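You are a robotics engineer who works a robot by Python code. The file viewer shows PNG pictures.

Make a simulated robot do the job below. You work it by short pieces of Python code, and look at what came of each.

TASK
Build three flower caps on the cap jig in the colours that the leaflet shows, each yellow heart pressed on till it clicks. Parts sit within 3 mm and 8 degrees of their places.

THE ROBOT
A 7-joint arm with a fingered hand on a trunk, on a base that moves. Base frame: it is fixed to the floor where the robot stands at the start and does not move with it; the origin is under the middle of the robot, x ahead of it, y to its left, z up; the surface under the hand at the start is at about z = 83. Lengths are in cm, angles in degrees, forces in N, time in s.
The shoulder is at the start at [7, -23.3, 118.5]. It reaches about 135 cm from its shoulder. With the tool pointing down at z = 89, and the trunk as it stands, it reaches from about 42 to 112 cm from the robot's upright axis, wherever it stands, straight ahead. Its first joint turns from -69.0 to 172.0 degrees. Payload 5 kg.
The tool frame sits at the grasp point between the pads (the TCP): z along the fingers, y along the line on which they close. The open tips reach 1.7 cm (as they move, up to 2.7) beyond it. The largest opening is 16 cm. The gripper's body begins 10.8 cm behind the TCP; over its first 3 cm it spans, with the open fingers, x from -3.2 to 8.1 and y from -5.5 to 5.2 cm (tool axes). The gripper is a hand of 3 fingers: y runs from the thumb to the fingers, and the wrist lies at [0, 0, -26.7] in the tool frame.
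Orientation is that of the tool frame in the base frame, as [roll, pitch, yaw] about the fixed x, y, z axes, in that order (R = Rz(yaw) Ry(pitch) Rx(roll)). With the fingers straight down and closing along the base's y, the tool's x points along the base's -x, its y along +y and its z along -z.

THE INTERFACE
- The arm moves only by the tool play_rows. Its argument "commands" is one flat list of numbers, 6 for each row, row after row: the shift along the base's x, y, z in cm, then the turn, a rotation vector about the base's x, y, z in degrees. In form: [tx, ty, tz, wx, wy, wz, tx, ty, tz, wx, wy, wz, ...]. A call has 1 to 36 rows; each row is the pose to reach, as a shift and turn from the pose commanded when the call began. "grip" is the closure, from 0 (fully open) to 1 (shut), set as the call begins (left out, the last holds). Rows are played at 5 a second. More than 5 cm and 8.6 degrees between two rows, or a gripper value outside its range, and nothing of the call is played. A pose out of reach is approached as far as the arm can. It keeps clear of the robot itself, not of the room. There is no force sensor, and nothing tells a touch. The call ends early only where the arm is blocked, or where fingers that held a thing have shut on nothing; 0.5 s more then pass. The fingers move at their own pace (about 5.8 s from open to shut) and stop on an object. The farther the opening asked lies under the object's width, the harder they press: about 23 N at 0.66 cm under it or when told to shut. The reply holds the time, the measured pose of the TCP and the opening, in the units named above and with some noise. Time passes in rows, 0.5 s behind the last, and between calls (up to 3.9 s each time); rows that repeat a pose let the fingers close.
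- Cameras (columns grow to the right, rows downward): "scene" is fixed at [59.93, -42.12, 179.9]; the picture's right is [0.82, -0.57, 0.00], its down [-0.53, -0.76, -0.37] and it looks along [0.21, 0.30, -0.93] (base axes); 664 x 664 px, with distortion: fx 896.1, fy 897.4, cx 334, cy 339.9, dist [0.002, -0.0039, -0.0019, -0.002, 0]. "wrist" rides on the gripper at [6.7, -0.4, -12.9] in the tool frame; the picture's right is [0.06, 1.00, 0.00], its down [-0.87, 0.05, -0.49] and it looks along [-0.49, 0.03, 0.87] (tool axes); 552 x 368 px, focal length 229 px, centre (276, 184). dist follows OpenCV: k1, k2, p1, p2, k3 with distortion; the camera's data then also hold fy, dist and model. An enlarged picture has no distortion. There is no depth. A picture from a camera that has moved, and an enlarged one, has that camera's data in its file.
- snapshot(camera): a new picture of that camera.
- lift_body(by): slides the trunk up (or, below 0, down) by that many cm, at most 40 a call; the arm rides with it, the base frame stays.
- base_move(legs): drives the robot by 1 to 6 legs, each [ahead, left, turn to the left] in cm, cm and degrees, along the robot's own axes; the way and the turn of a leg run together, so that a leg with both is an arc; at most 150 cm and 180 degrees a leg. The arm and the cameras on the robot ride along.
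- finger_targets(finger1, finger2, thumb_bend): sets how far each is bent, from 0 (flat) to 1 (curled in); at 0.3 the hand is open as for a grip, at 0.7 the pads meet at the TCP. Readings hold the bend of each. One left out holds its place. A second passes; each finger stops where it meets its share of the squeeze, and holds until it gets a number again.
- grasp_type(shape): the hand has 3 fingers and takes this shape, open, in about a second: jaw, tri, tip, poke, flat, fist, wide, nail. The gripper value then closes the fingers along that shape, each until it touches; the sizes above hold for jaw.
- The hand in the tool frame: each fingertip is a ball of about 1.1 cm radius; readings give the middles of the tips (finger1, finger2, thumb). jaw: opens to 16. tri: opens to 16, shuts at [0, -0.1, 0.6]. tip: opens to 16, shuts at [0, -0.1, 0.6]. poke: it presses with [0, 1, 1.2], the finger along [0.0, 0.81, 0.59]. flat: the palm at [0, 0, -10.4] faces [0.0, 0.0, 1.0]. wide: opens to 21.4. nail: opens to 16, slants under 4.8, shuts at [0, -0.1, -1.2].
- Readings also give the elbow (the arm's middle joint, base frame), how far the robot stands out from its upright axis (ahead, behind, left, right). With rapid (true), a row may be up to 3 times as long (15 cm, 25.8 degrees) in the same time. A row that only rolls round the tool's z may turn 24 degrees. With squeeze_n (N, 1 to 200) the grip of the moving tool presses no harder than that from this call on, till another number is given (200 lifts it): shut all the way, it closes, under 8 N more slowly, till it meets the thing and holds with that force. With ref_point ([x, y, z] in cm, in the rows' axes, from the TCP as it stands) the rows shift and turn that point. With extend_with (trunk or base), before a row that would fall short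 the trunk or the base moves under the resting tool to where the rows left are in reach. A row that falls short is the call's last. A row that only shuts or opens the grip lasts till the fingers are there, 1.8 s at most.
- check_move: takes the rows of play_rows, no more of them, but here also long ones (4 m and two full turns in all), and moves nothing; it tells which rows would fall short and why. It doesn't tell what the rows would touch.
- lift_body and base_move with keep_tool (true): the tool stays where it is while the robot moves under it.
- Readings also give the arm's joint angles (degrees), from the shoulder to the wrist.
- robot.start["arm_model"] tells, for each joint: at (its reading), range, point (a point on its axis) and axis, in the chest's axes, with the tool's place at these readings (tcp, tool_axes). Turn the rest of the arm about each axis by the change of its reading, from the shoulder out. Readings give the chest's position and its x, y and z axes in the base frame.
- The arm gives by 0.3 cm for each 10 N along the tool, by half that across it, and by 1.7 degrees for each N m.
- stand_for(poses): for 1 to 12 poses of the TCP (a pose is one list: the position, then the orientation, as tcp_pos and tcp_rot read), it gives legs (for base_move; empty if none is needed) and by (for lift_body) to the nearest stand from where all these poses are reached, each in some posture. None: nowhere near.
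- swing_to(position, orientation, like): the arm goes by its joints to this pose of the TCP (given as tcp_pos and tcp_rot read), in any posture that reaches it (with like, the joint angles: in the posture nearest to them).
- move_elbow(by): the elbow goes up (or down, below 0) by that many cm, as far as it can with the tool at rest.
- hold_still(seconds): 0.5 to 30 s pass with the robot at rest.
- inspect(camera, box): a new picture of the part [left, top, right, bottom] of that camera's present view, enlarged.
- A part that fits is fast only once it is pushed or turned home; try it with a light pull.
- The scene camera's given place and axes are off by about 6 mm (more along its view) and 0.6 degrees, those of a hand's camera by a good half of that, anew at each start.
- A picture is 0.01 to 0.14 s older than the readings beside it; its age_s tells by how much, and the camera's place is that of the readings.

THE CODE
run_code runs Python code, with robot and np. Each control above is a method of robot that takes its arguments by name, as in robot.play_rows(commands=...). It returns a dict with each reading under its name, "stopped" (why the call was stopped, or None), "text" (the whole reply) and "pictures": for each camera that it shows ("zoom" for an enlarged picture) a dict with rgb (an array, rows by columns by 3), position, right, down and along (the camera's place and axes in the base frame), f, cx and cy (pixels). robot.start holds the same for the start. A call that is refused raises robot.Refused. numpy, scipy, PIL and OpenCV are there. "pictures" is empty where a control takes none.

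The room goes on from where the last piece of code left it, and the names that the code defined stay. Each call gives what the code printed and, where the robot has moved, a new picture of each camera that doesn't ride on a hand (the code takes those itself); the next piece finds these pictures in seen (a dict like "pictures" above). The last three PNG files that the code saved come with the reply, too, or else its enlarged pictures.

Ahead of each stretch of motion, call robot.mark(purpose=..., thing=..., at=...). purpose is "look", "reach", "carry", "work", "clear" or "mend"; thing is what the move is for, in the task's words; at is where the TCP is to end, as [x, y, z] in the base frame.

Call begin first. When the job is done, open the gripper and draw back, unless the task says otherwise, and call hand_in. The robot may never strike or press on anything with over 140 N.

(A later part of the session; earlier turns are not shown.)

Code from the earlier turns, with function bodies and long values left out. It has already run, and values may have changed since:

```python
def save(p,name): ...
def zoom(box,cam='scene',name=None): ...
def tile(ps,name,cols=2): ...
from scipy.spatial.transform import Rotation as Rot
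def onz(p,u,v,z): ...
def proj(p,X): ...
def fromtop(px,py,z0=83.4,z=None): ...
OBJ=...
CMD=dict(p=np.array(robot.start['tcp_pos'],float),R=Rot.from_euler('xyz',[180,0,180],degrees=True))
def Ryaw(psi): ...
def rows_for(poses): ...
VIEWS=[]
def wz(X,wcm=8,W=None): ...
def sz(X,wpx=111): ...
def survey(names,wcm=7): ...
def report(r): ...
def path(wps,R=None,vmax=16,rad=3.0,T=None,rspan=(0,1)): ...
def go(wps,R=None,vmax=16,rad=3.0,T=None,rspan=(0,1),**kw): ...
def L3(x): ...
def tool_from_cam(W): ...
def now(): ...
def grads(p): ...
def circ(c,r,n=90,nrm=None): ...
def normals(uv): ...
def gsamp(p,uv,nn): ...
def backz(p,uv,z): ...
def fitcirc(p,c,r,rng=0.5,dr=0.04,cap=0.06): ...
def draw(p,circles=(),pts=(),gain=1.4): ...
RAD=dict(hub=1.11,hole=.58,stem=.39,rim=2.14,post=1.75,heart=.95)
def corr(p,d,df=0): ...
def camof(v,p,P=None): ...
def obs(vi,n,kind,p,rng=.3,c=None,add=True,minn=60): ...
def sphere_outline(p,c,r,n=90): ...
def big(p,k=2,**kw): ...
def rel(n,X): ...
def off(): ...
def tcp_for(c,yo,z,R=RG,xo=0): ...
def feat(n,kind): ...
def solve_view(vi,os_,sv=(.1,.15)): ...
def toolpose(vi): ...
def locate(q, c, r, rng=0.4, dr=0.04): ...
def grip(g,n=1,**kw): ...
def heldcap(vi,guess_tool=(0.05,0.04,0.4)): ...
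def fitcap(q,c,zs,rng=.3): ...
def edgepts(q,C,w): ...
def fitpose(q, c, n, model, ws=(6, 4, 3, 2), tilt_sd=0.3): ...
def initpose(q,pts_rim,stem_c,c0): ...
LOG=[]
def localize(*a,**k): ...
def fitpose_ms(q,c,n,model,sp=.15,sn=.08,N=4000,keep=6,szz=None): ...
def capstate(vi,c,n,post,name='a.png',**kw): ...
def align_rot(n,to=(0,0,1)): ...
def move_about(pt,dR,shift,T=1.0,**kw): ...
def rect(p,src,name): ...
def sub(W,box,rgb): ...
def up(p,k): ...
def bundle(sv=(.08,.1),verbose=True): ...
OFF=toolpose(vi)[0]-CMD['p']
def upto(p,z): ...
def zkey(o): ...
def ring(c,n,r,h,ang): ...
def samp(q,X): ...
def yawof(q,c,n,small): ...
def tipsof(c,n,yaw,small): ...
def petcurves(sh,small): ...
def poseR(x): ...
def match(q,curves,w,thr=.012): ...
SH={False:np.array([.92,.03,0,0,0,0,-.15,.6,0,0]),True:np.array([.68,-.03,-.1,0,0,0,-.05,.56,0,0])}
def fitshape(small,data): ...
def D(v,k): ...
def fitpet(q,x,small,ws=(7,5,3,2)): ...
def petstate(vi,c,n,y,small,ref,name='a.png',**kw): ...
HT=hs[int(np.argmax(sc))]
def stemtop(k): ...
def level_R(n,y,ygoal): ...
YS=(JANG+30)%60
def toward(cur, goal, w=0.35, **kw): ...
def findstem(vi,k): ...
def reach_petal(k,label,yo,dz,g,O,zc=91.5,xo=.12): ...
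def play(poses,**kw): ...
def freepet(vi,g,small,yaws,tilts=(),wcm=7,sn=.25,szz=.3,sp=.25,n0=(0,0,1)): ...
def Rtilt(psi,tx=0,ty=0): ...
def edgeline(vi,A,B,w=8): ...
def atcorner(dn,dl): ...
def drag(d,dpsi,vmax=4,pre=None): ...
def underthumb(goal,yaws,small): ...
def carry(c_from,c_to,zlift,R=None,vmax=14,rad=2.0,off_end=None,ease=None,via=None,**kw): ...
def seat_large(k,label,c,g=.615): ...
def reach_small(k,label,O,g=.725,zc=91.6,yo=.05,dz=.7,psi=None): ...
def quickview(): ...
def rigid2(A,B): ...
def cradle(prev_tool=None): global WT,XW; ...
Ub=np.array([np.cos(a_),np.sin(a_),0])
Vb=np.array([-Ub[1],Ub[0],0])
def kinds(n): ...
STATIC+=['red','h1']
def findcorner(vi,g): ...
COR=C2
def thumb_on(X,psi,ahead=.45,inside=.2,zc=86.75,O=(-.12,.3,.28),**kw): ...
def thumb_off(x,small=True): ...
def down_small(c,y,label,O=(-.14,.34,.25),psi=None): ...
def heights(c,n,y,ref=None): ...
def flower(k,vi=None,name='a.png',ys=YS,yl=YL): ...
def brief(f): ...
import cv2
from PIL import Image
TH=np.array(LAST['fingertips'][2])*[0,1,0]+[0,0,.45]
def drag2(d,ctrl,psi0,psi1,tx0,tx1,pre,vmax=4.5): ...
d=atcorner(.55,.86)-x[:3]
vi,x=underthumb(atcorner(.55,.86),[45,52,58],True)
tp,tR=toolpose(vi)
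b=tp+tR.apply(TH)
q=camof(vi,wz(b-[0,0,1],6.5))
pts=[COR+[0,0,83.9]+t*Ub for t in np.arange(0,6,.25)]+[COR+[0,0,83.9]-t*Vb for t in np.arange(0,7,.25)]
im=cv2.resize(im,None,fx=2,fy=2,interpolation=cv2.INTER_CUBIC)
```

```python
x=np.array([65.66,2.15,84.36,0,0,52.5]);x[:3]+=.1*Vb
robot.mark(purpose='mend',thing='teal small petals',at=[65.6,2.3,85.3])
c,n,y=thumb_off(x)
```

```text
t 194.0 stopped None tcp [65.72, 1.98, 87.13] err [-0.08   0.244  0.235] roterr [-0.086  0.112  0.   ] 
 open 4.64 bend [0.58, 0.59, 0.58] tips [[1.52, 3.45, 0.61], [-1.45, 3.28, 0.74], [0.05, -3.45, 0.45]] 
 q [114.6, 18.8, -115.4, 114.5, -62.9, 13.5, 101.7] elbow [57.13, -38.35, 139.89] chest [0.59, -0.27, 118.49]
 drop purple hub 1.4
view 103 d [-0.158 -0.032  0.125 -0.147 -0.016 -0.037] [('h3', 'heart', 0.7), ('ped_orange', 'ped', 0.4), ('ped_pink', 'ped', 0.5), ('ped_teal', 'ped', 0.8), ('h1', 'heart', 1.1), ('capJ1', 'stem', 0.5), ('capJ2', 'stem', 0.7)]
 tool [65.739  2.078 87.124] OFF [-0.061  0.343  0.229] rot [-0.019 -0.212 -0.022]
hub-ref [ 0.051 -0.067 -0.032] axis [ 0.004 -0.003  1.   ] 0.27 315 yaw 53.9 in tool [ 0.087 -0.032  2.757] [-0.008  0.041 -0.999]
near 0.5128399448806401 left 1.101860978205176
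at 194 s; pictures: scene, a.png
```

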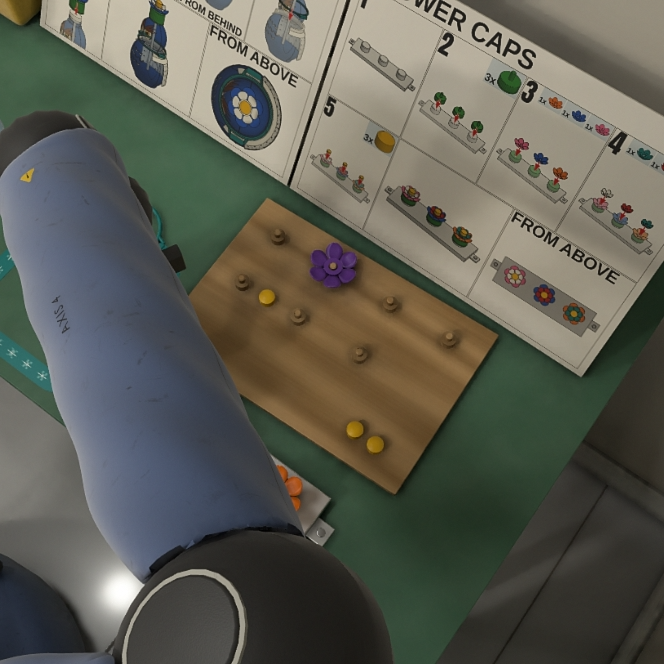

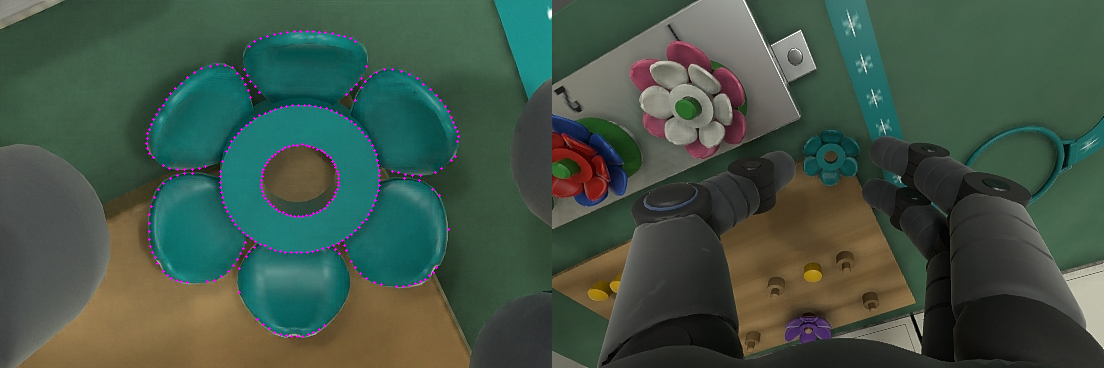

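```python
c0=c.copy()
RO=Rtilt(-7.5,-3.7)
T=c+.17*Vb-.03*Ub-RO.apply([.06,.02,.925])
robot.mark(purpose='reach',thing='teal small petals',at=list(map(float,T)))
go([T-np.array([-.1,.38,.25])],RO,vmax=3)
c,n,y,h=heights(c,np.array([0,0,1.]),y)
```

```text
t 195.4 stopped None tcp [65.45, 2.29, 85.19] err [-0.282  0.434  0.15 ] roterr [-0.  0. -0.] 
 open 4.64 bend [0.58, 0.59, 0.58] tips [[1.52, 3.45, 0.61], [-1.45, 3.28, 0.74], [0.05, -3.45, 0.45]] 
 q [113.4, 19.2, -116.3, 114.9, -60.9, 11.6, 101.7] elbow [57.21, -38.69, 138.35] chest [0.69, -0.16, 118.41]
view 104 d [-0.011 -0.115  0.176 -0.409  0.101 -0.064] [('h2', 'heart', 0.5), ('ped_orange', 'ped', 0.5), ('ped_teal', 'ped', 1.2), ('h1', 'heart', 0.9)]
 tool [65.63   2.191 85.167] OFF [-0.101  0.335  0.127] rot [ 0.108 -0.444 -0.027]
hub-ref [-0.    -0.005 -0.049] axis [-0.001 -0.001  1.   ] 0.07 309 yaw 53.9 in tool [-0.039 -0.071  0.845] [-0.007  0.066 -0.998]
h [0.468 0.477 0.15 ] radial [3.822 3.633 3.396] off near 1.1911806676617331 off left 1.0771744250510042
at 195 s; pictures: scene, a.png
```

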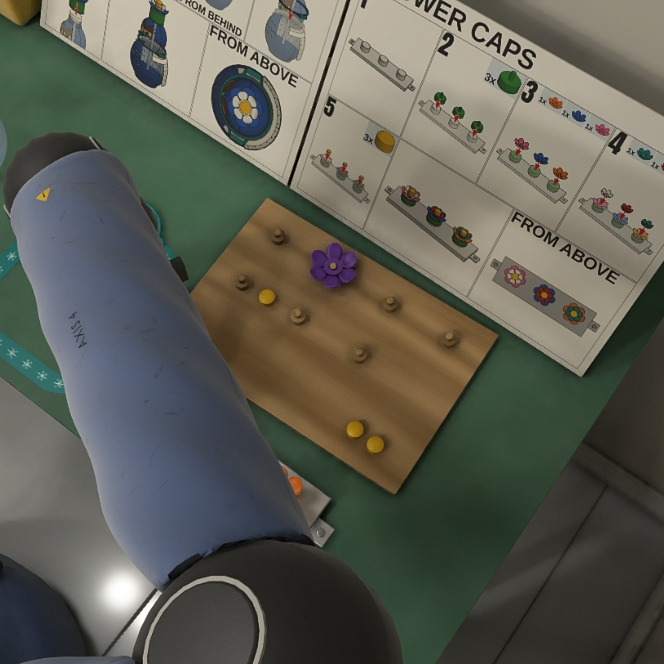

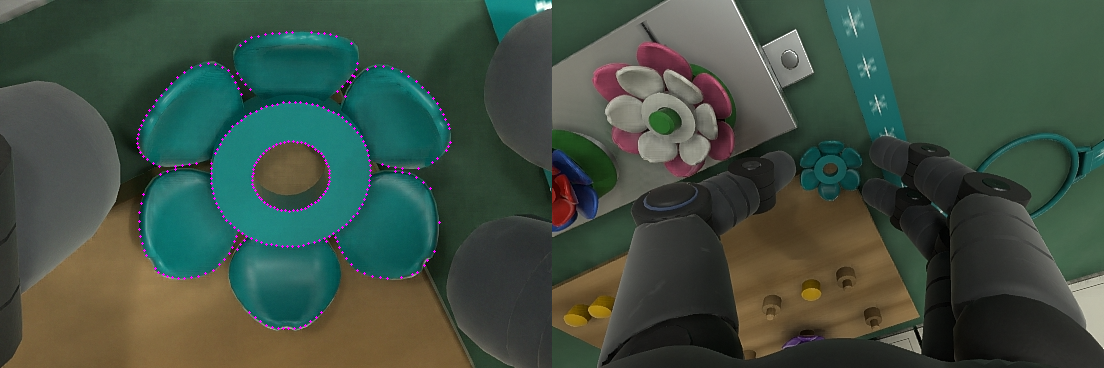

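```python
g=CMD['p']+np.array([-.04,0.01,.04])
play([(g,CMD['R'])]*2,grip=.794,squeeze_n=5)
c,n,y,h=heights(c,n,y)
```

```text
t 196.9 stopped None tcp [65.59, 2.14, 85.35] err [-0.102  0.274  0.27 ] roterr [ 0.099 -0.013 -0.   ] 
 open 3.36 bend [0.62, 0.62, 0.61] tips [[1.57, 2.75, 0.59], [-1.52, 2.73, 0.74], [0.02, -3.02, 0.46]] 
 q [113.4, 19.3, -116.3, 114.9, -60.9, 11.6, 101.7] elbow [57.3, -38.73, 138.58] chest [0.69, -0.15, 118.41]
view 105 d [ 0.09   0.016  0.116 -0.3    0.03  -0.043] [('h2', 'heart', 0.3), ('h3', 'heart', 0.3), ('ped_orange', 'ped', 0.4), ('ped_teal', 'ped', 1.2), ('h1', 'heart', 1.1), ('capJ1', 'stem', 0.7)]
 tool [65.639  2.187 85.25 ] OFF [-0.052  0.321  0.17 ] rot [ 0.143 -0.35  -0.023]
hub-ref [-0.094  0.036  0.049] axis [-0.007 -0.009  1.   ] 0.65 288 yaw 51.5 in tool [ 0.067 -0.047  0.88 ] [ 0.001  0.058 -0.998]
h [0.444 0.441 0.236] radial [3.124 3.171 2.993] off near 0.97477842953692 off left 0.5921677427254928
at 197 s; pictures: scene, a.png
```

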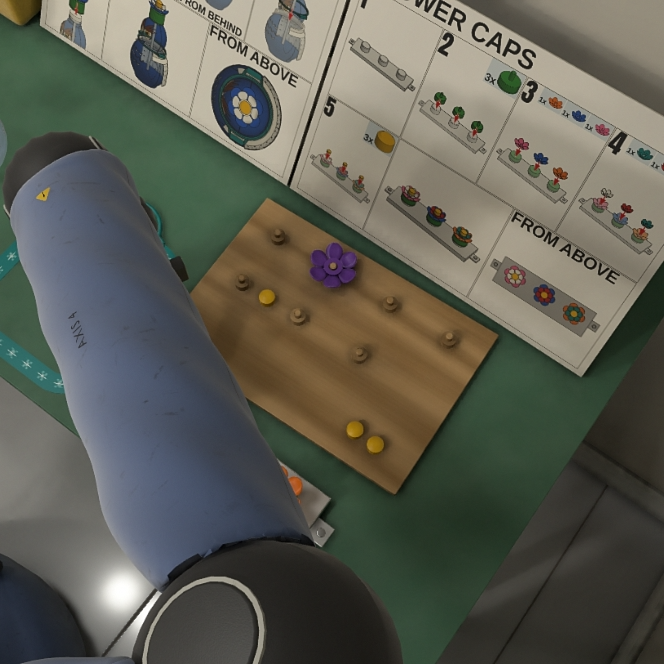

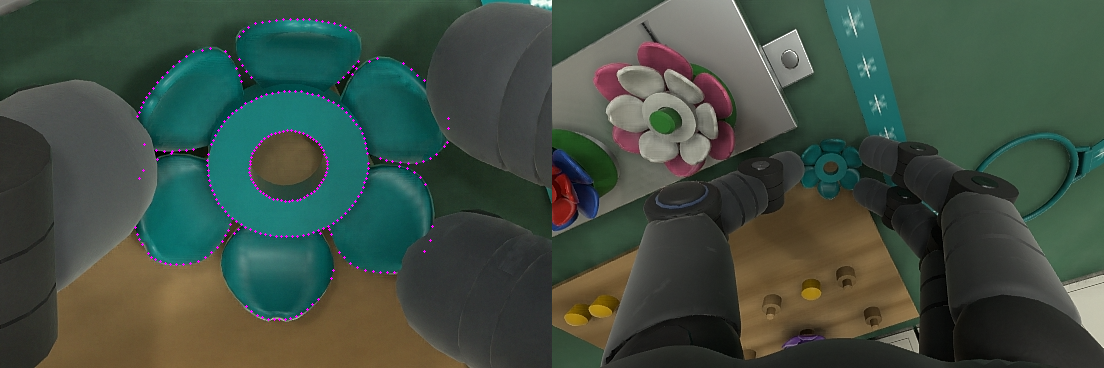

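```python
robot.mark(purpose='carry',thing='teal small petals',at=list(map(float,stemtop(3)+[0,0,1.1])))
go([CMD['p']+np.array([0,0,1.5])],vmax=2.5)
c,n,y,h=heights(c+[0,0,1.5],n,y)
```

```text
t 198.3 stopped None tcp [65.4, 2.12, 86.89] err [-0.292  0.254  0.31 ] roterr [ 0.099 -0.013 -0.   ] 
 open 3.4 bend [0.62, 0.62, 0.61] tips [[1.57, 2.75, 0.59], [-1.58, 2.71, 0.59], [-0.06, -2.9, 0.56]] 
 q [114.4, 19.7, -115.4, 115.2, -61.7, 12.8, 101.7] elbow [56.8, -39.07, 139.44] chest [0.69, -0.16, 118.41]
 drop purple hub 1.4
view 106 d [ 0.012 -0.073  0.128 -0.073  0.094  0.022] [('h3', 'heart', 0.3), ('ped_orange', 'ped', 0.4), ('ped_pink', 'ped', 0.4), ('ped_teal', 'ped', 1.1), ('h1', 'heart', 1.0), ('capJ1', 'stem', 0.3)]
 tool [65.591  2.131 86.863] OFF [-0.101  0.265  0.284] rot [ 0.169 -0.297 -0.033]
hub-ref [-0.03  -0.039  0.101] axis [-0.013 -0.004  1.   ] 0.79 286 yaw 51.5 in tool [ 0.05  -0.03   0.894] [ 0.008  0.062 -0.998]
h [0.478 0.452 0.245] radial [3.113 3.129 2.891] off near 0.9824173516613262 off left 0.5411827825678103
at 198 s; pictures: scene, a.png
```

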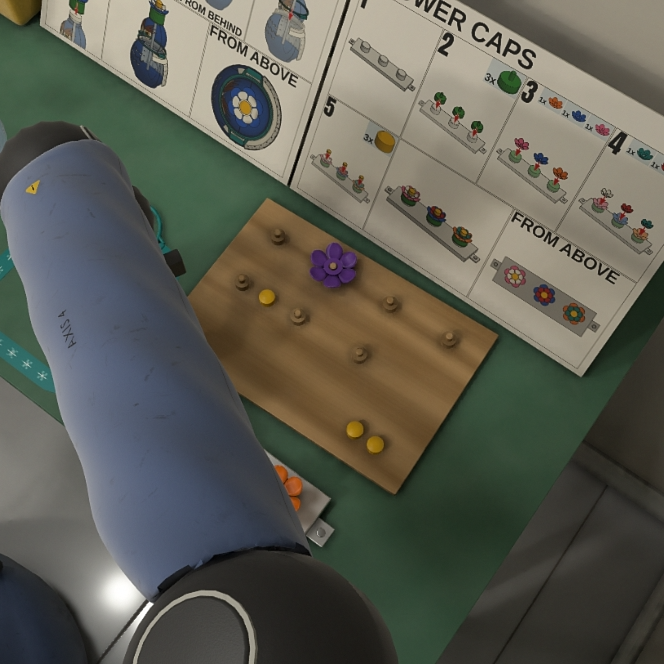

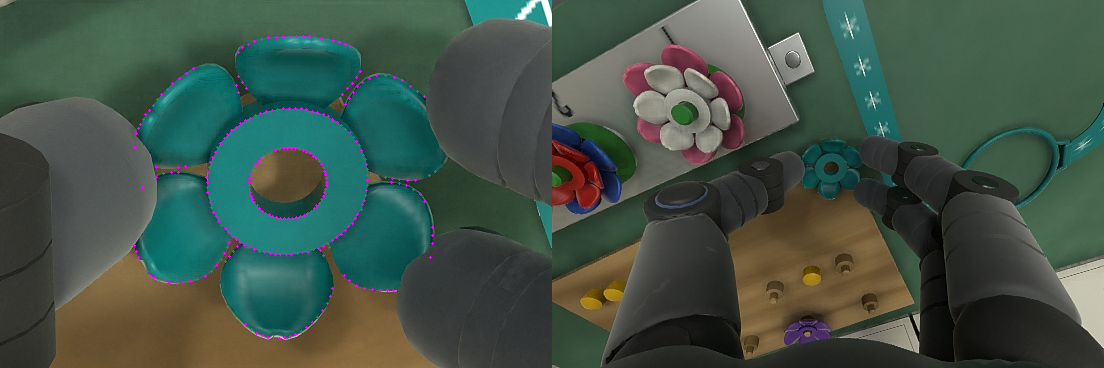

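```python
Rn=Rot.from_euler('z',19.6-y,degrees=True)*align_rot(n)*CMD['R']
robot.mark(purpose='carry',thing='teal small petals',at=list(map(float,stemtop(3)+[0,0,1.1])))
carry(c-HT*n,stemtop(3)+[0,0,.35],90,R=Rn,vmax=10,off_end=np.array([-.13,.15,.27]))
STATIC.remove('capJ3')
c,n,y,h=heights(stemtop(3)+[0,0,.35+HT],np.array([0,0,1.]),YS,stemtop(3)+[0,0,HT])
```

```text
t 203.2 stopped None tcp [66.27, -20.87, 90.14] err [-0.14   0.367  0.274] roterr [-0.179 -0.129  0.063] 
 open 3.4 bend [0.62, 0.62, 0.61] tips [[1.57, 2.75, 0.59], [-1.58, 2.71, 0.59], [-0.06, -2.9, 0.56]] 
 q [120.4, 42.3, -120.7, 121.3, -67.6, 12.9, 115.4] elbow [45.77, -59.01, 138.84] chest [0.48, -0.42, 118.5]
view 107 d [-0.036  0.129  0.022 -0.068 -0.038  0.008] [('h3', 'heart', 0.6), ('ped_teal', 'ped', 0.3), ('capJ2', 'stem', 0.2)]
 tool [ 66.284 -21.061  90.158] OFF [-0.126  0.176  0.292] rot [-0.198 -0.209  0.013]
hub-ref [-0.017  0.033  0.419] axis [0.003 0.003 1.   ] 0.26 288 yaw 19.6 in tool [ 0.071 -0.031  0.847] [ 0.007  0.063 -0.998]
h [0.432 0.408 0.196] radial [3.107 3.143 2.888] off near 10.091120441037374 off left -22.886705173963602
at 203 s; pictures: scene, a.png
```

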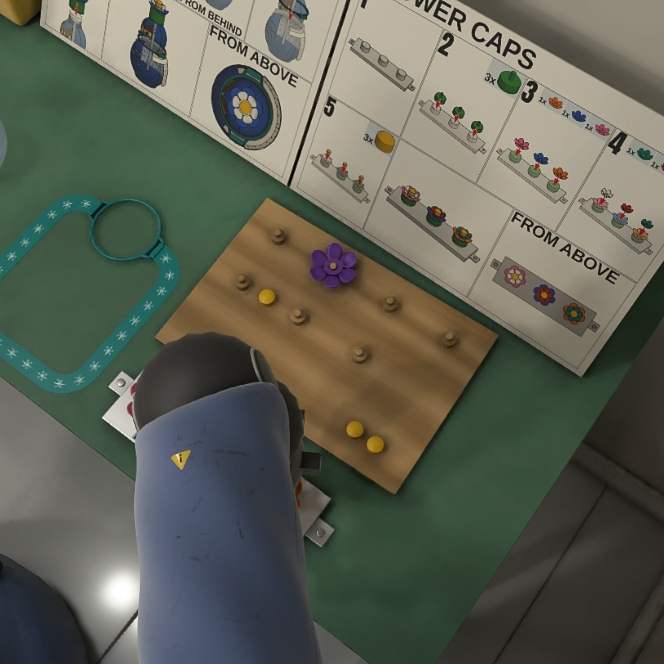

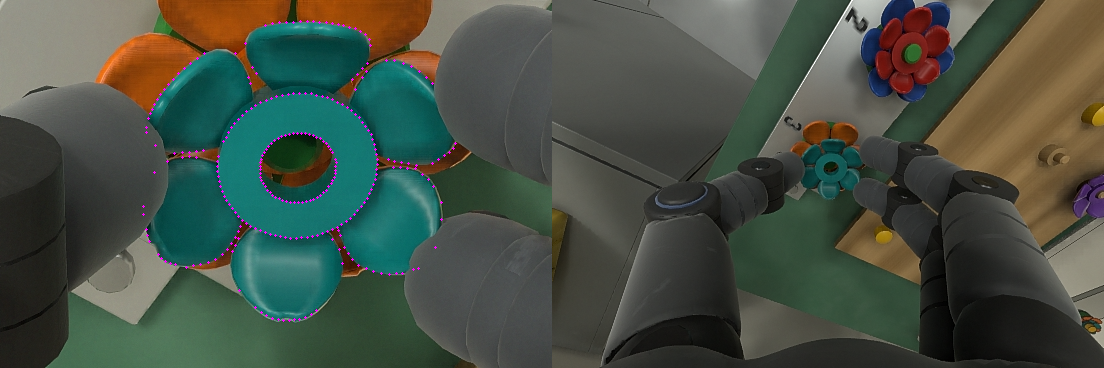

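```python
OS=np.array([-.14,.17,.28])
g=toward(c-HT*n,stemtop(3)+[0,0,-.33]);print(g-CMD['p'])
go([g+[0,0,.45],g],T=1.0)
c,n,y,h=heights(stemtop(3)+[0,0,-.33+HT],n,y,stemtop(3)+[0,0,HT])
```

```text
[ 0.028 -0.028 -0.741]
t 204.5 stopped None tcp [66.2, -21.04, 89.4] err [-0.238  0.224  0.275] roterr [-0.179 -0.129  0.063] 
 open 3.4 bend [0.62, 0.62, 0.61] tips [[1.57, 2.75, 0.59], [-1.58, 2.71, 0.59], [-0.06, -2.9, 0.56]] 
 q [119.8, 42.3, -120.8, 121.3, -67.4, 12.2, 115.3] elbow [46.04, -58.71, 138.48] chest [0.49, -0.42, 118.5]
view 108 d [-0.042  0.095 -0.066 -0.123 -0.082  0.086] [('h3', 'heart', 0.5), ('ped_teal', 'ped', 0.3), ('capJ2', 'stem', 0.3)]
 tool [ 66.275 -21.089  89.406] OFF [-0.162  0.175  0.281] rot [-0.205 -0.193  0.   ]
hub-ref [-0.027  0.003 -0.324] axis [0.002 0.008 1.   ] 0.47 288 yaw 19.7 in tool [ 0.071 -0.033  0.839] [ 0.011  0.065 -0.998]
h [0.436 0.4   0.18 ] radial [3.107 3.145 2.886] off near 10.110023399201623 off left -22.910716947036786
at 205 s; pictures: scene, a.png
```

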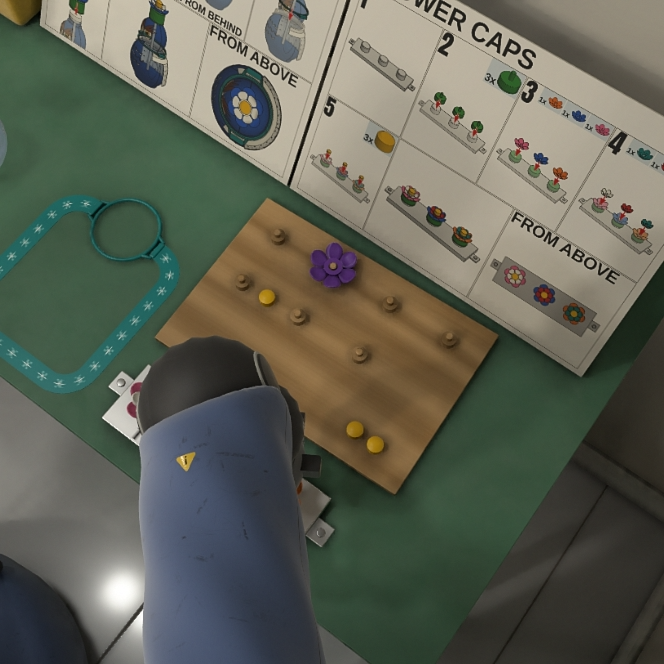

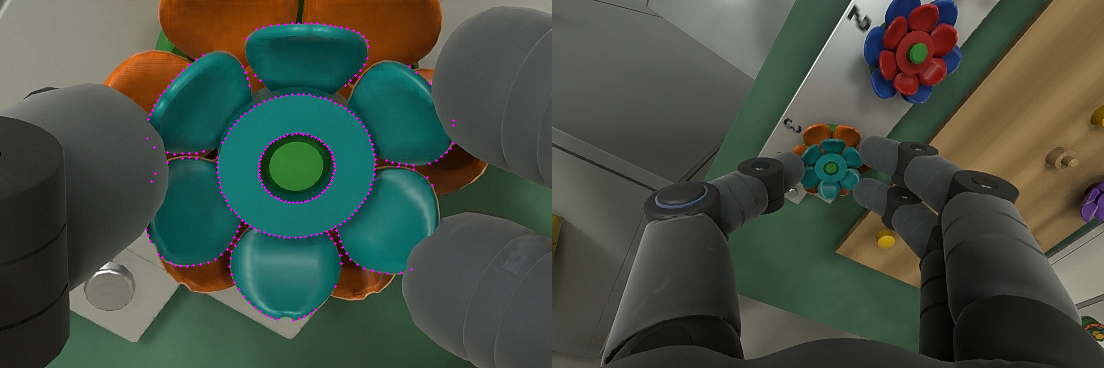

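```python
robot.mark(purpose='clear',thing='teal small petals',at=list(map(float,CMD['p']+OFF)))
grip(.725)
r=flower(3)
STATIC.append('capJ3')
save(sz((OBJ['h2']+OBJ['h3'])/2,111),'b.png')
save(zoom([300,120,411,231]),'c.png')
```

```text
t 205.5 stopped None tcp [66.2, -21.04, 89.41] err [-0.238  0.224  0.285] roterr [-0.179 -0.129  0.063] 
 open 4.26 bend [0.59, 0.59, 0.59] tips [[1.42, 3.17, 0.59], [-1.53, 3.18, 0.64], [-0.03, -3.4, 0.47]] 
 q [119.8, 42.3, -120.8, 121.3, -67.4, 12.2, 115.3] elbow [46.04, -58.71, 138.48] chest [0.48, -0.42, 118.5]
view 109 d [-0.051  0.069 -0.069 -0.189 -0.08   0.08 ] [('h3', 'heart', 0.7), ('ped_teal', 'ped', 0.4), ('capJ2', 'stem', 0.3)]
 tool [ 66.273 -21.088  89.413] OFF [-0.165  0.176  0.288] rot [-0.232 -0.249  0.005]
hub-ref [ 0.009 -0.011  0.08 ] axis [-0.     0.002  1.   ] 0.11 291 yaw 21.3 in tool [ 0.027 -0.075  1.757] [ 0.008  0.06  -0.998]
large [ 0.056 -0.03   0.315] [-0.022  0.006 49.381] 183
stem 3 [ 0.01  -0.022  0.   ] 0.38037624334778486 115
at 206 s; pictures: scene, a.png, b.png, c.png
```

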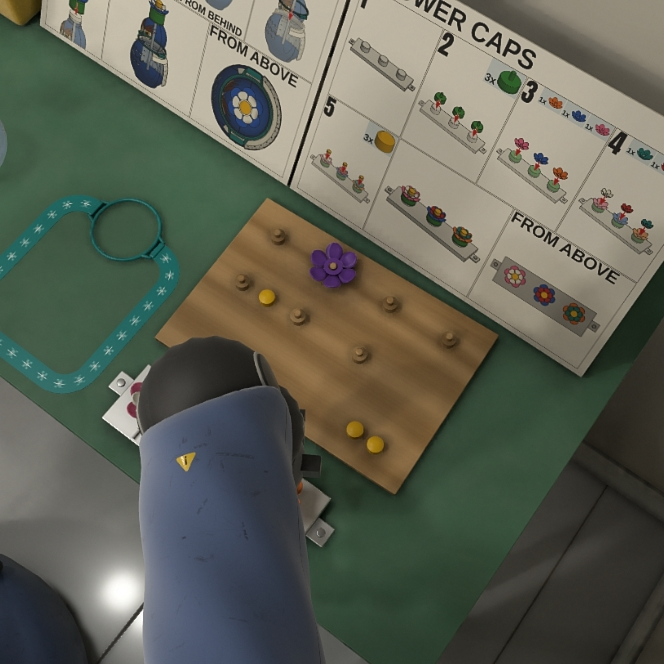

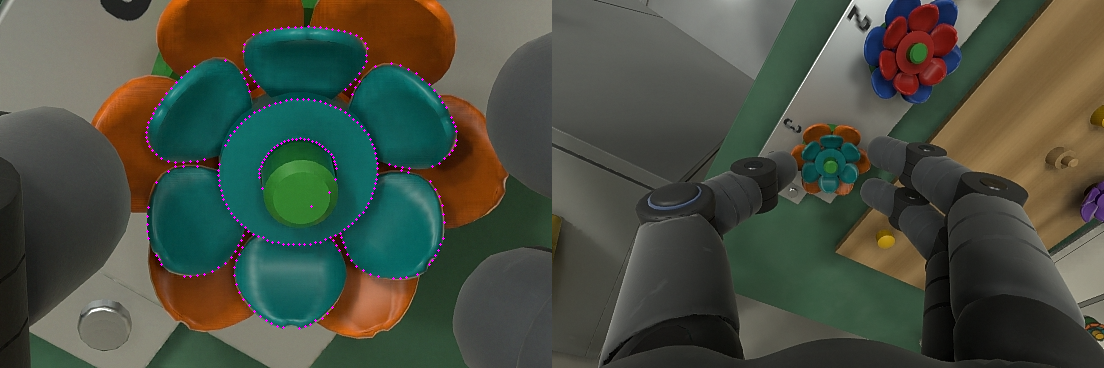

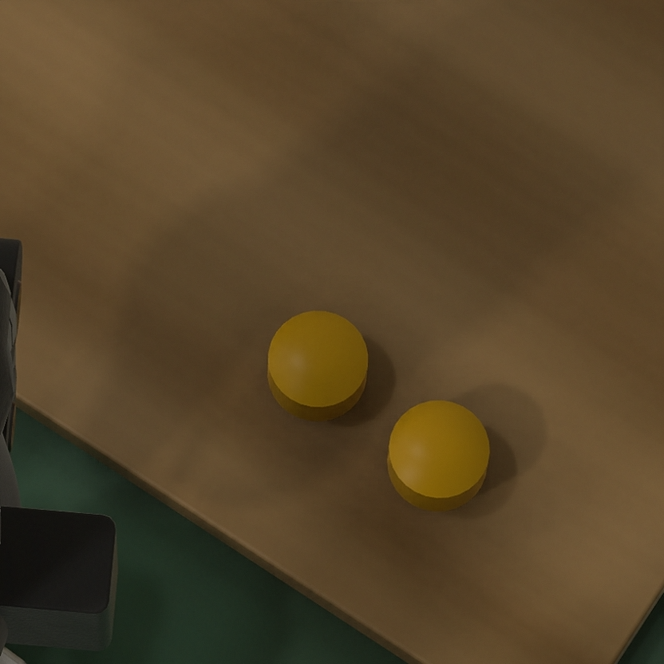

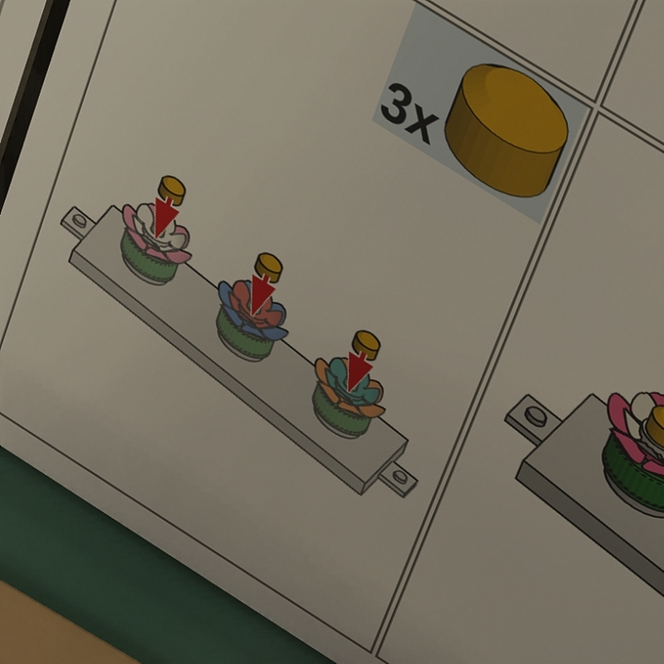

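```python
print(SH);brief(petcurves)
ims=[]
idx=list(range(40,76))
for i in idx:
    im=np.array(VIEWS[i]['W']['rgb'])[95:255,130:430]
    im=np.ascontiguousarray(np.clip(im*1.5,0,255).astype(np.uint8));cv2.putText(im,str(i),(3,14),0,.5,(255,255,255),1);ims.append(im)
    tp,tR=toolpose(i);print(i,np.round(tp,2),end='; ')
Image.fromarray(np.vstack([np.hstack(ims[k:k+4]) for k in range(0,36,4)])).save('a.png')
```

```text
{False: array([ 1.107, -0.164,  0.116, -0.116,  0.05 , -0.008, -0.057,  0.365,  0.117,  0.017]), True: array([ 0.769, -0.071, -0.036, -0.059,  0.035, -0.005, -0.003,  0.297,  0.187, -0.032])}
petcurves : small TO_BOOL POP_JUMP_IF_FALSE:to L1 1.6 JUMP_FORWARD:to L2 2.0 =>c0; np cos np outer PH np arange 6 CALL1 CALL2 CALL1 =>K; K, sh None 6 BINARY_SLICE @ =>rho, K; None None BUILD_SLICE None 4 BUILD_SLICE BUILD_TUPLE BINARY_SUBSCR sh 6 10 BINARY_SLICE @ =>z; np stack c0, rho np cos PH CALL1 * + rho np sin PH CALL1 * z L3 1 CALL2 =>P; range 6 CALL1 GET_ITER k SWAP L0 SWAP GET_ITER FOR_ITER:to L4 =>k; Rot from_euler 'z' 60 k * True ('degrees',) CALL3 apply P CALL1 LIST_APPEND JUMP_BACKWARD:to L3 END_FOR SWAP =>k; RETURN_VALUE SWAP SWAP =>k; RERAISE 

40 [ 63.44 -13.62  88.16]; 41 [83.5   4.93 86.23]; 42 [83.49  4.91 86.24]; 43 [74.41 -8.59 91.13]; 44 [74.46 -8.53 91.31]; 45 [75.86 -3.66 89.97]; 46 [75.81 -3.5  89.97]; 47 [78.08 -0.53 87.72]; 48 [76.51 -0.65 87.36]; 49 [73.28 -3.64 87.48]; 50 [70.24 -5.75 85.45]; 51 [70.18 -5.75 85.45]; 52 [70.2  -5.67 86.47]; 53 [70.1  -5.64 90.63]; 54 [70.09 -5.66 90.6 ]; 55 [70.79 -1.38 86.46]; 56 [67.26  4.26 86.41]; 57 [65.93  6.16 86.39]; 58 [65.55  1.92 87.13]; 59 [65.6   2.05 84.97]; 60 [65.56  2.04 85.13]; 61 [65.56  2.03 85.12]; 62 [65.54  2.07 86.7 ]; 63 [ 66.31 -21.28  89.88]; 64 [ 66.31 -21.13  89.16]; 65 [ 66.29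 -21.06  87.9 ]; 66 [ 66.31 -21.06  87.92]; 67 [ 82.83 -12.83  86.15]; 68 [ 82.48 -13.19  86.14]; 69 [ 82.82 -12.86  86.15]; 70 [ 82.98 -12.87  85.72]; 71 [ 82.98 -12.88  85.71]; 72 [ 82.97 -12.84  85.71]; 73 [ 82.98 -12.86  85.71]; 74 [ 82.95 -12.92  85.84]; 75 [ 82.92 -12.97  86.5 ];
at 206 s; pictures: a.png
```

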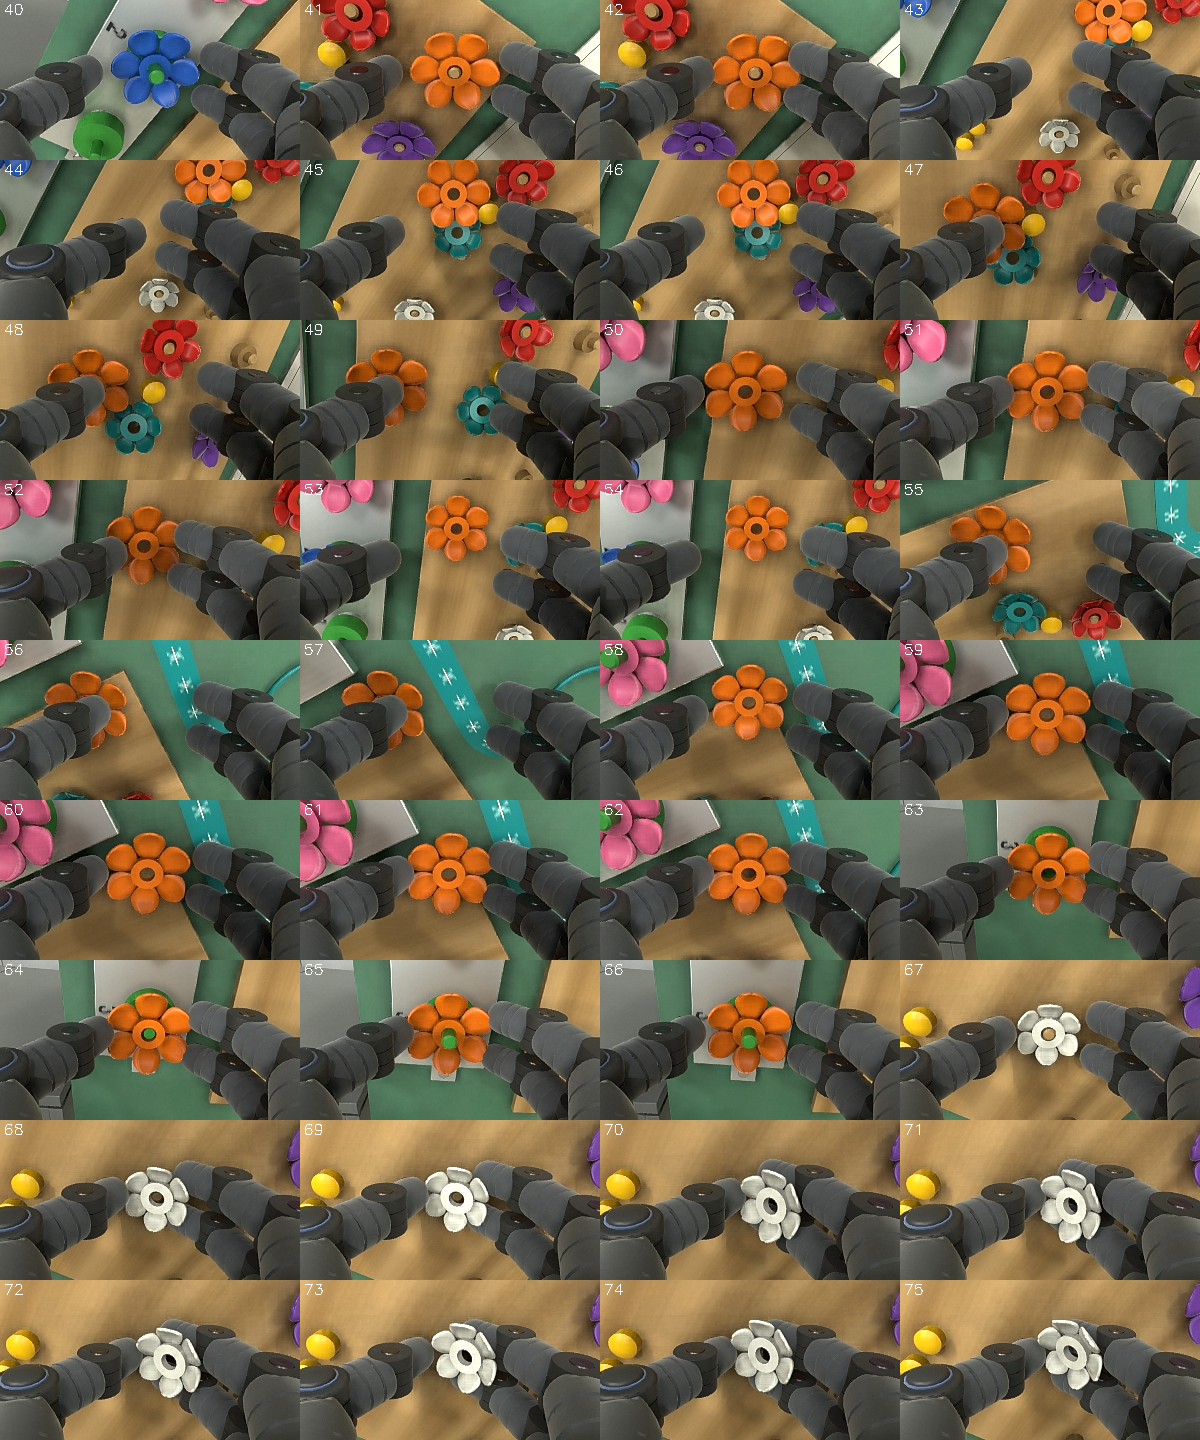

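```python
ims=[]
for i in (46,53,54,55):
    im=np.array(VIEWS[i]['W']['rgb'])[110:290,70:490]
    ims.append(cv2.resize(np.clip(im*1.9,0,255).astype(np.uint8),None,fx=2.4,fy=2.4,interpolation=cv2.INTER_CUBIC))
Image.fromarray(np.vstack(ims)).save('a.png')
z1=zoom([170,130,262,191],'wrist');z2=zoom([300,120,450,220],'wrist')
im=np.vstack([np.array(z1['rgb']),np.array(z2['rgb'])]);Image.fromarray(cv2.resize(np.clip(im*2.0,0,255).astype(np.uint8),None,fx=1.6,fy=1.6)).save('b.png')
print({k:v for k,v in robot.start.items() if k not in('pictures','text','arm_model')})
```

```text
{'stopped': None, 'clock': 0.0, 'tcp_pos': [67.34, 17.25, 105.89], 'tcp_rot': [179.9, 0.0, 180.0], 'opening': 16.01, 'shape': 'jaw', 'bend': [0.3, 0.3, 0.3], 'fingertips': [[1.5, 8.97, 0.72], [-1.47, 8.96, 0.69], [-0.02, -9.18, 0.51]], 'joint angles': [117.3, 5.3, -96.2, 95.6, -83.7, 26.5, 90.3], 'elbow': [57.09, -24.81, 143.79], 'trunk travel left (down, up)': [-57.5, 36.5], 'robot x, y, heading': [0.3, -0.26, 0.1], 'stands out': [72.3, 28.0, 28.0, 32.4], 'chest position': [0.55, -0.13, 118.44], 'chest axes': [[1.0, 0.0, -0.0047], [0.0, 1.0, 0.0013], [0.0047, -0.0013, 1.0]]}
at 206 s; pictures: a.png, b.png
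```

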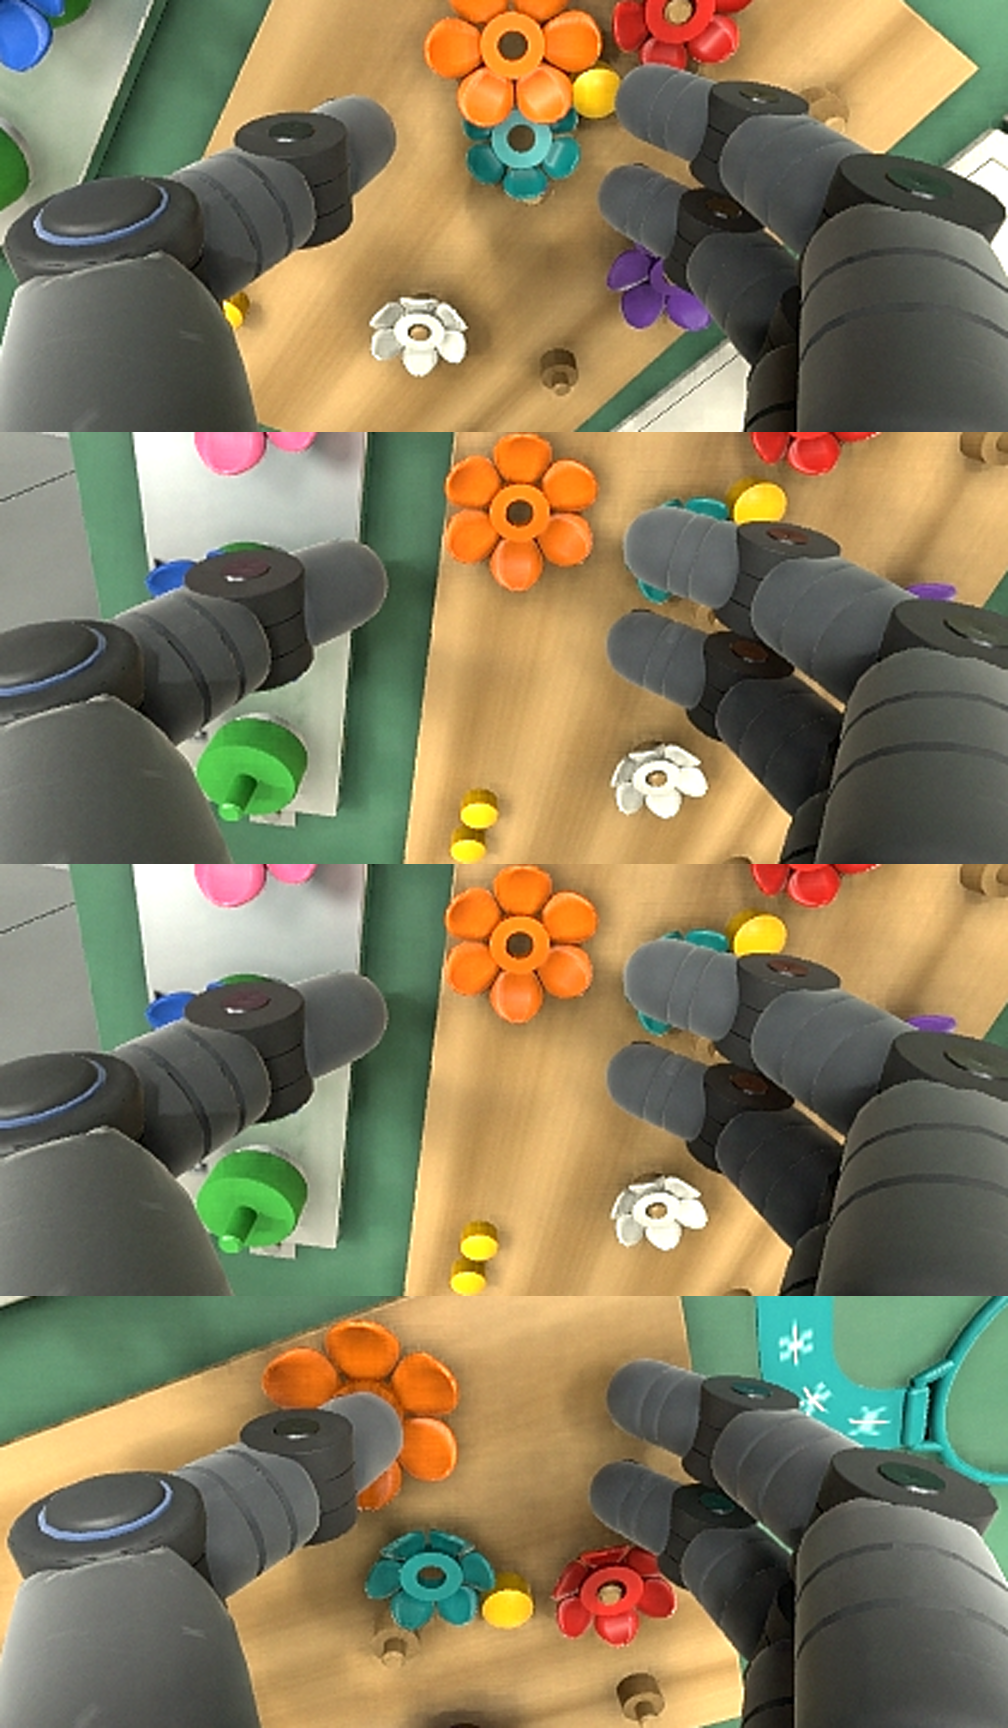

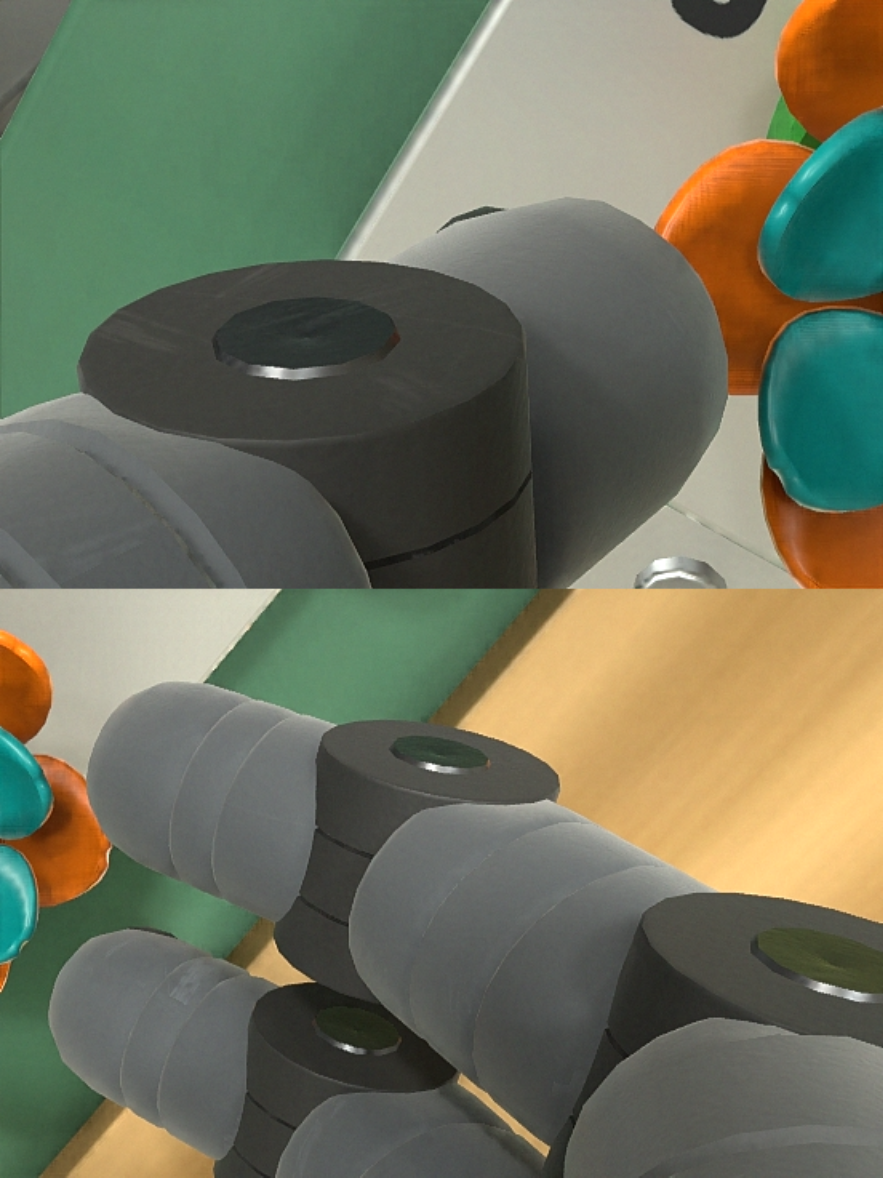

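```python
HH=0.98;RH=RAD['heart']
RG2=Rtilt(-40,0)
X=OBJ['h2'].copy()
T=np.r_[X[:2],86.6]-RG2.apply([.08,.33,0]);O=np.array([-.1,.17,.28]);E=T-O
robot.mark(purpose='reach',thing='yellow heart',at=list(map(float,upto(T,85.65))))
p0=CMD['p'].copy()
go([upto(p0,91.0),upto(p0+(E-p0)*.55,91.0),E+[0,0,1.6],E],RG2,vmax=13,rad=1.5,rspan=(.15,.85))
def heartstate(c,n=(0,0,1),ref=None,vi=None,sn=.06,**kw):
    if vi is None: vi=localize()
    q=camof(vi,wz(np.array(c)-[0,0,.3],6))
    r=fitpose_ms(q,np.array(c,float),np.array(n,float),[(0,RH),(-HH,RH)],sn=sn,**kw)
    return vi,q,r
brief(fitpose_ms)
vi,q,r=heartstate(X);print([np.shape(z) for z in r],r[:2])
tile([draw(q),VIEWS[vi]['W']],'a.png')
```

```text
t 207.7 stopped None tcp [77.25, -19.68, 86.67] err [-0.262  0.26   0.35 ] roterr [-0.  0.  0.] 
 open 4.29 bend [0.59, 0.59, 0.59] tips [[1.42, 3.17, 0.59], [-1.53, 3.18, 0.64], [-0.03, -3.4, 0.47]] 
 q [115.1, 33.2, -122.5, 103.7, -67.8, 15.7, 107.7] elbow [51.91, -51.32, 137.25] chest [0.57, -0.47, 118.45]
fitpose_ms : MAKE_CELL:q MAKE_CELL:model MAKE_CELL:t grads q CALL1 np array n float CALL2 n 2 BINARY_SUBSCR / =>n; np r_ c, n None 2 BINARY_SLICE BUILD_TUPLE BINARY_SUBSCR =>mu; np array sp, sp szz COPY TO_BOOL POP_JUMP_IF_TRUE:to L1 sp sn, sn L5 CALL1 =>sd; np linspace 0 2 np pi * 40 False ('endpoint',) CALL4 =>t; model q t BUILD_TUPLE <code object score at 0x563941fe57b0, file "code24", line 6> MAKE_FUNCTION SET_FUNCTION_ATTRIBUTE:closure =>score; mu, sd rng_ normal N 4 * 5 BUILD_TUPLE ('size',) CALL1 * + =>Xs, mu; Xs 0 =>; score Xs CALL1 =>S; np argsort S UNARY_NEGATIVE CALL1 None 100 BINARY_SLICE =>k, Xs; k BINARY_SUBSCR S, k BINARY_SUBSCR =>S, Xs; (0.05, 0.04, 0.03, 0.02, 0.02, 0.01, 0.01) GET_ITER FOR_ITER:to L3 =>s; Xs None None BUILD_SLICE None BUILD_TUPLE BINARY_SUBSCR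 s np array L0 (1, 1, 2, 0.5, 0.5) LIST_EXTEND CALL1 * rng_ normal len Xs CALL1 40 5 BUILD_TUPLE ('size',) CALL1 * + =>Y; Xs Y None None BUILD_SLICE 0 BUILD_TUPLE =>; score Y reshape -1 5 CALL2 CALL1 reshape len Xs CALL1 40 CALL2 =>SY; SY argmax 1 CALL1 =>j; Y np arange len Xs CALL1 CALL1 j BUILD_TUPLE BINARY_SUBSCR =>Xs; SY max 1 CALL1 =>S; JUMP_BACKWARD:to L2 END_FOR None =>best; Xs np argsort S UNARY_NEGATIVE CALL1 None keep BINARY_SLICE BINARY_SUBSCR GET_ITER FOR_ITER:to L6 =>x; fitpose q x None 3 BINARY_SLICE np r_ x 3 None BINARY_SLICE 1 BUILD_TUPLE BINARY_SUBSCR model (3, 2, 2) CALL5 =>r; best POP_JUMP_IF_NONE:to L5 len r 2 BINARY_SUBSCR CALL1 len best 2 BINARY_SUBSCR CALL1 COMPARE_OP:bool(>) POP_JUMP_IF_TRUE:to L5 JUMP_BACKWARD:to L4 r =>best; JUMP_BACKWARD:to L4 END_FOR best RETURN_VALUE 

view 110 d [ 0.035  0.101  0.141  0.072 -0.197 -0.004] [('h2', 'heart', 0.6), ('h3', 'heart', 0.6), ('ped_teal', 'ped', 0.3), ('capJ3', 'stem', 0.4)]
 tool [ 77.393 -19.749  86.688] OFF [-0.119  0.191  0.368] rot [-0.169  0.013 -0.16 ]
[(3,), (3,), (188, 2)] (array([ 77.574, -19.466,  84.824]), array([-0.018,  0.01 ,  1.   ]))
at 208 s; pictures: scene, a.png
```

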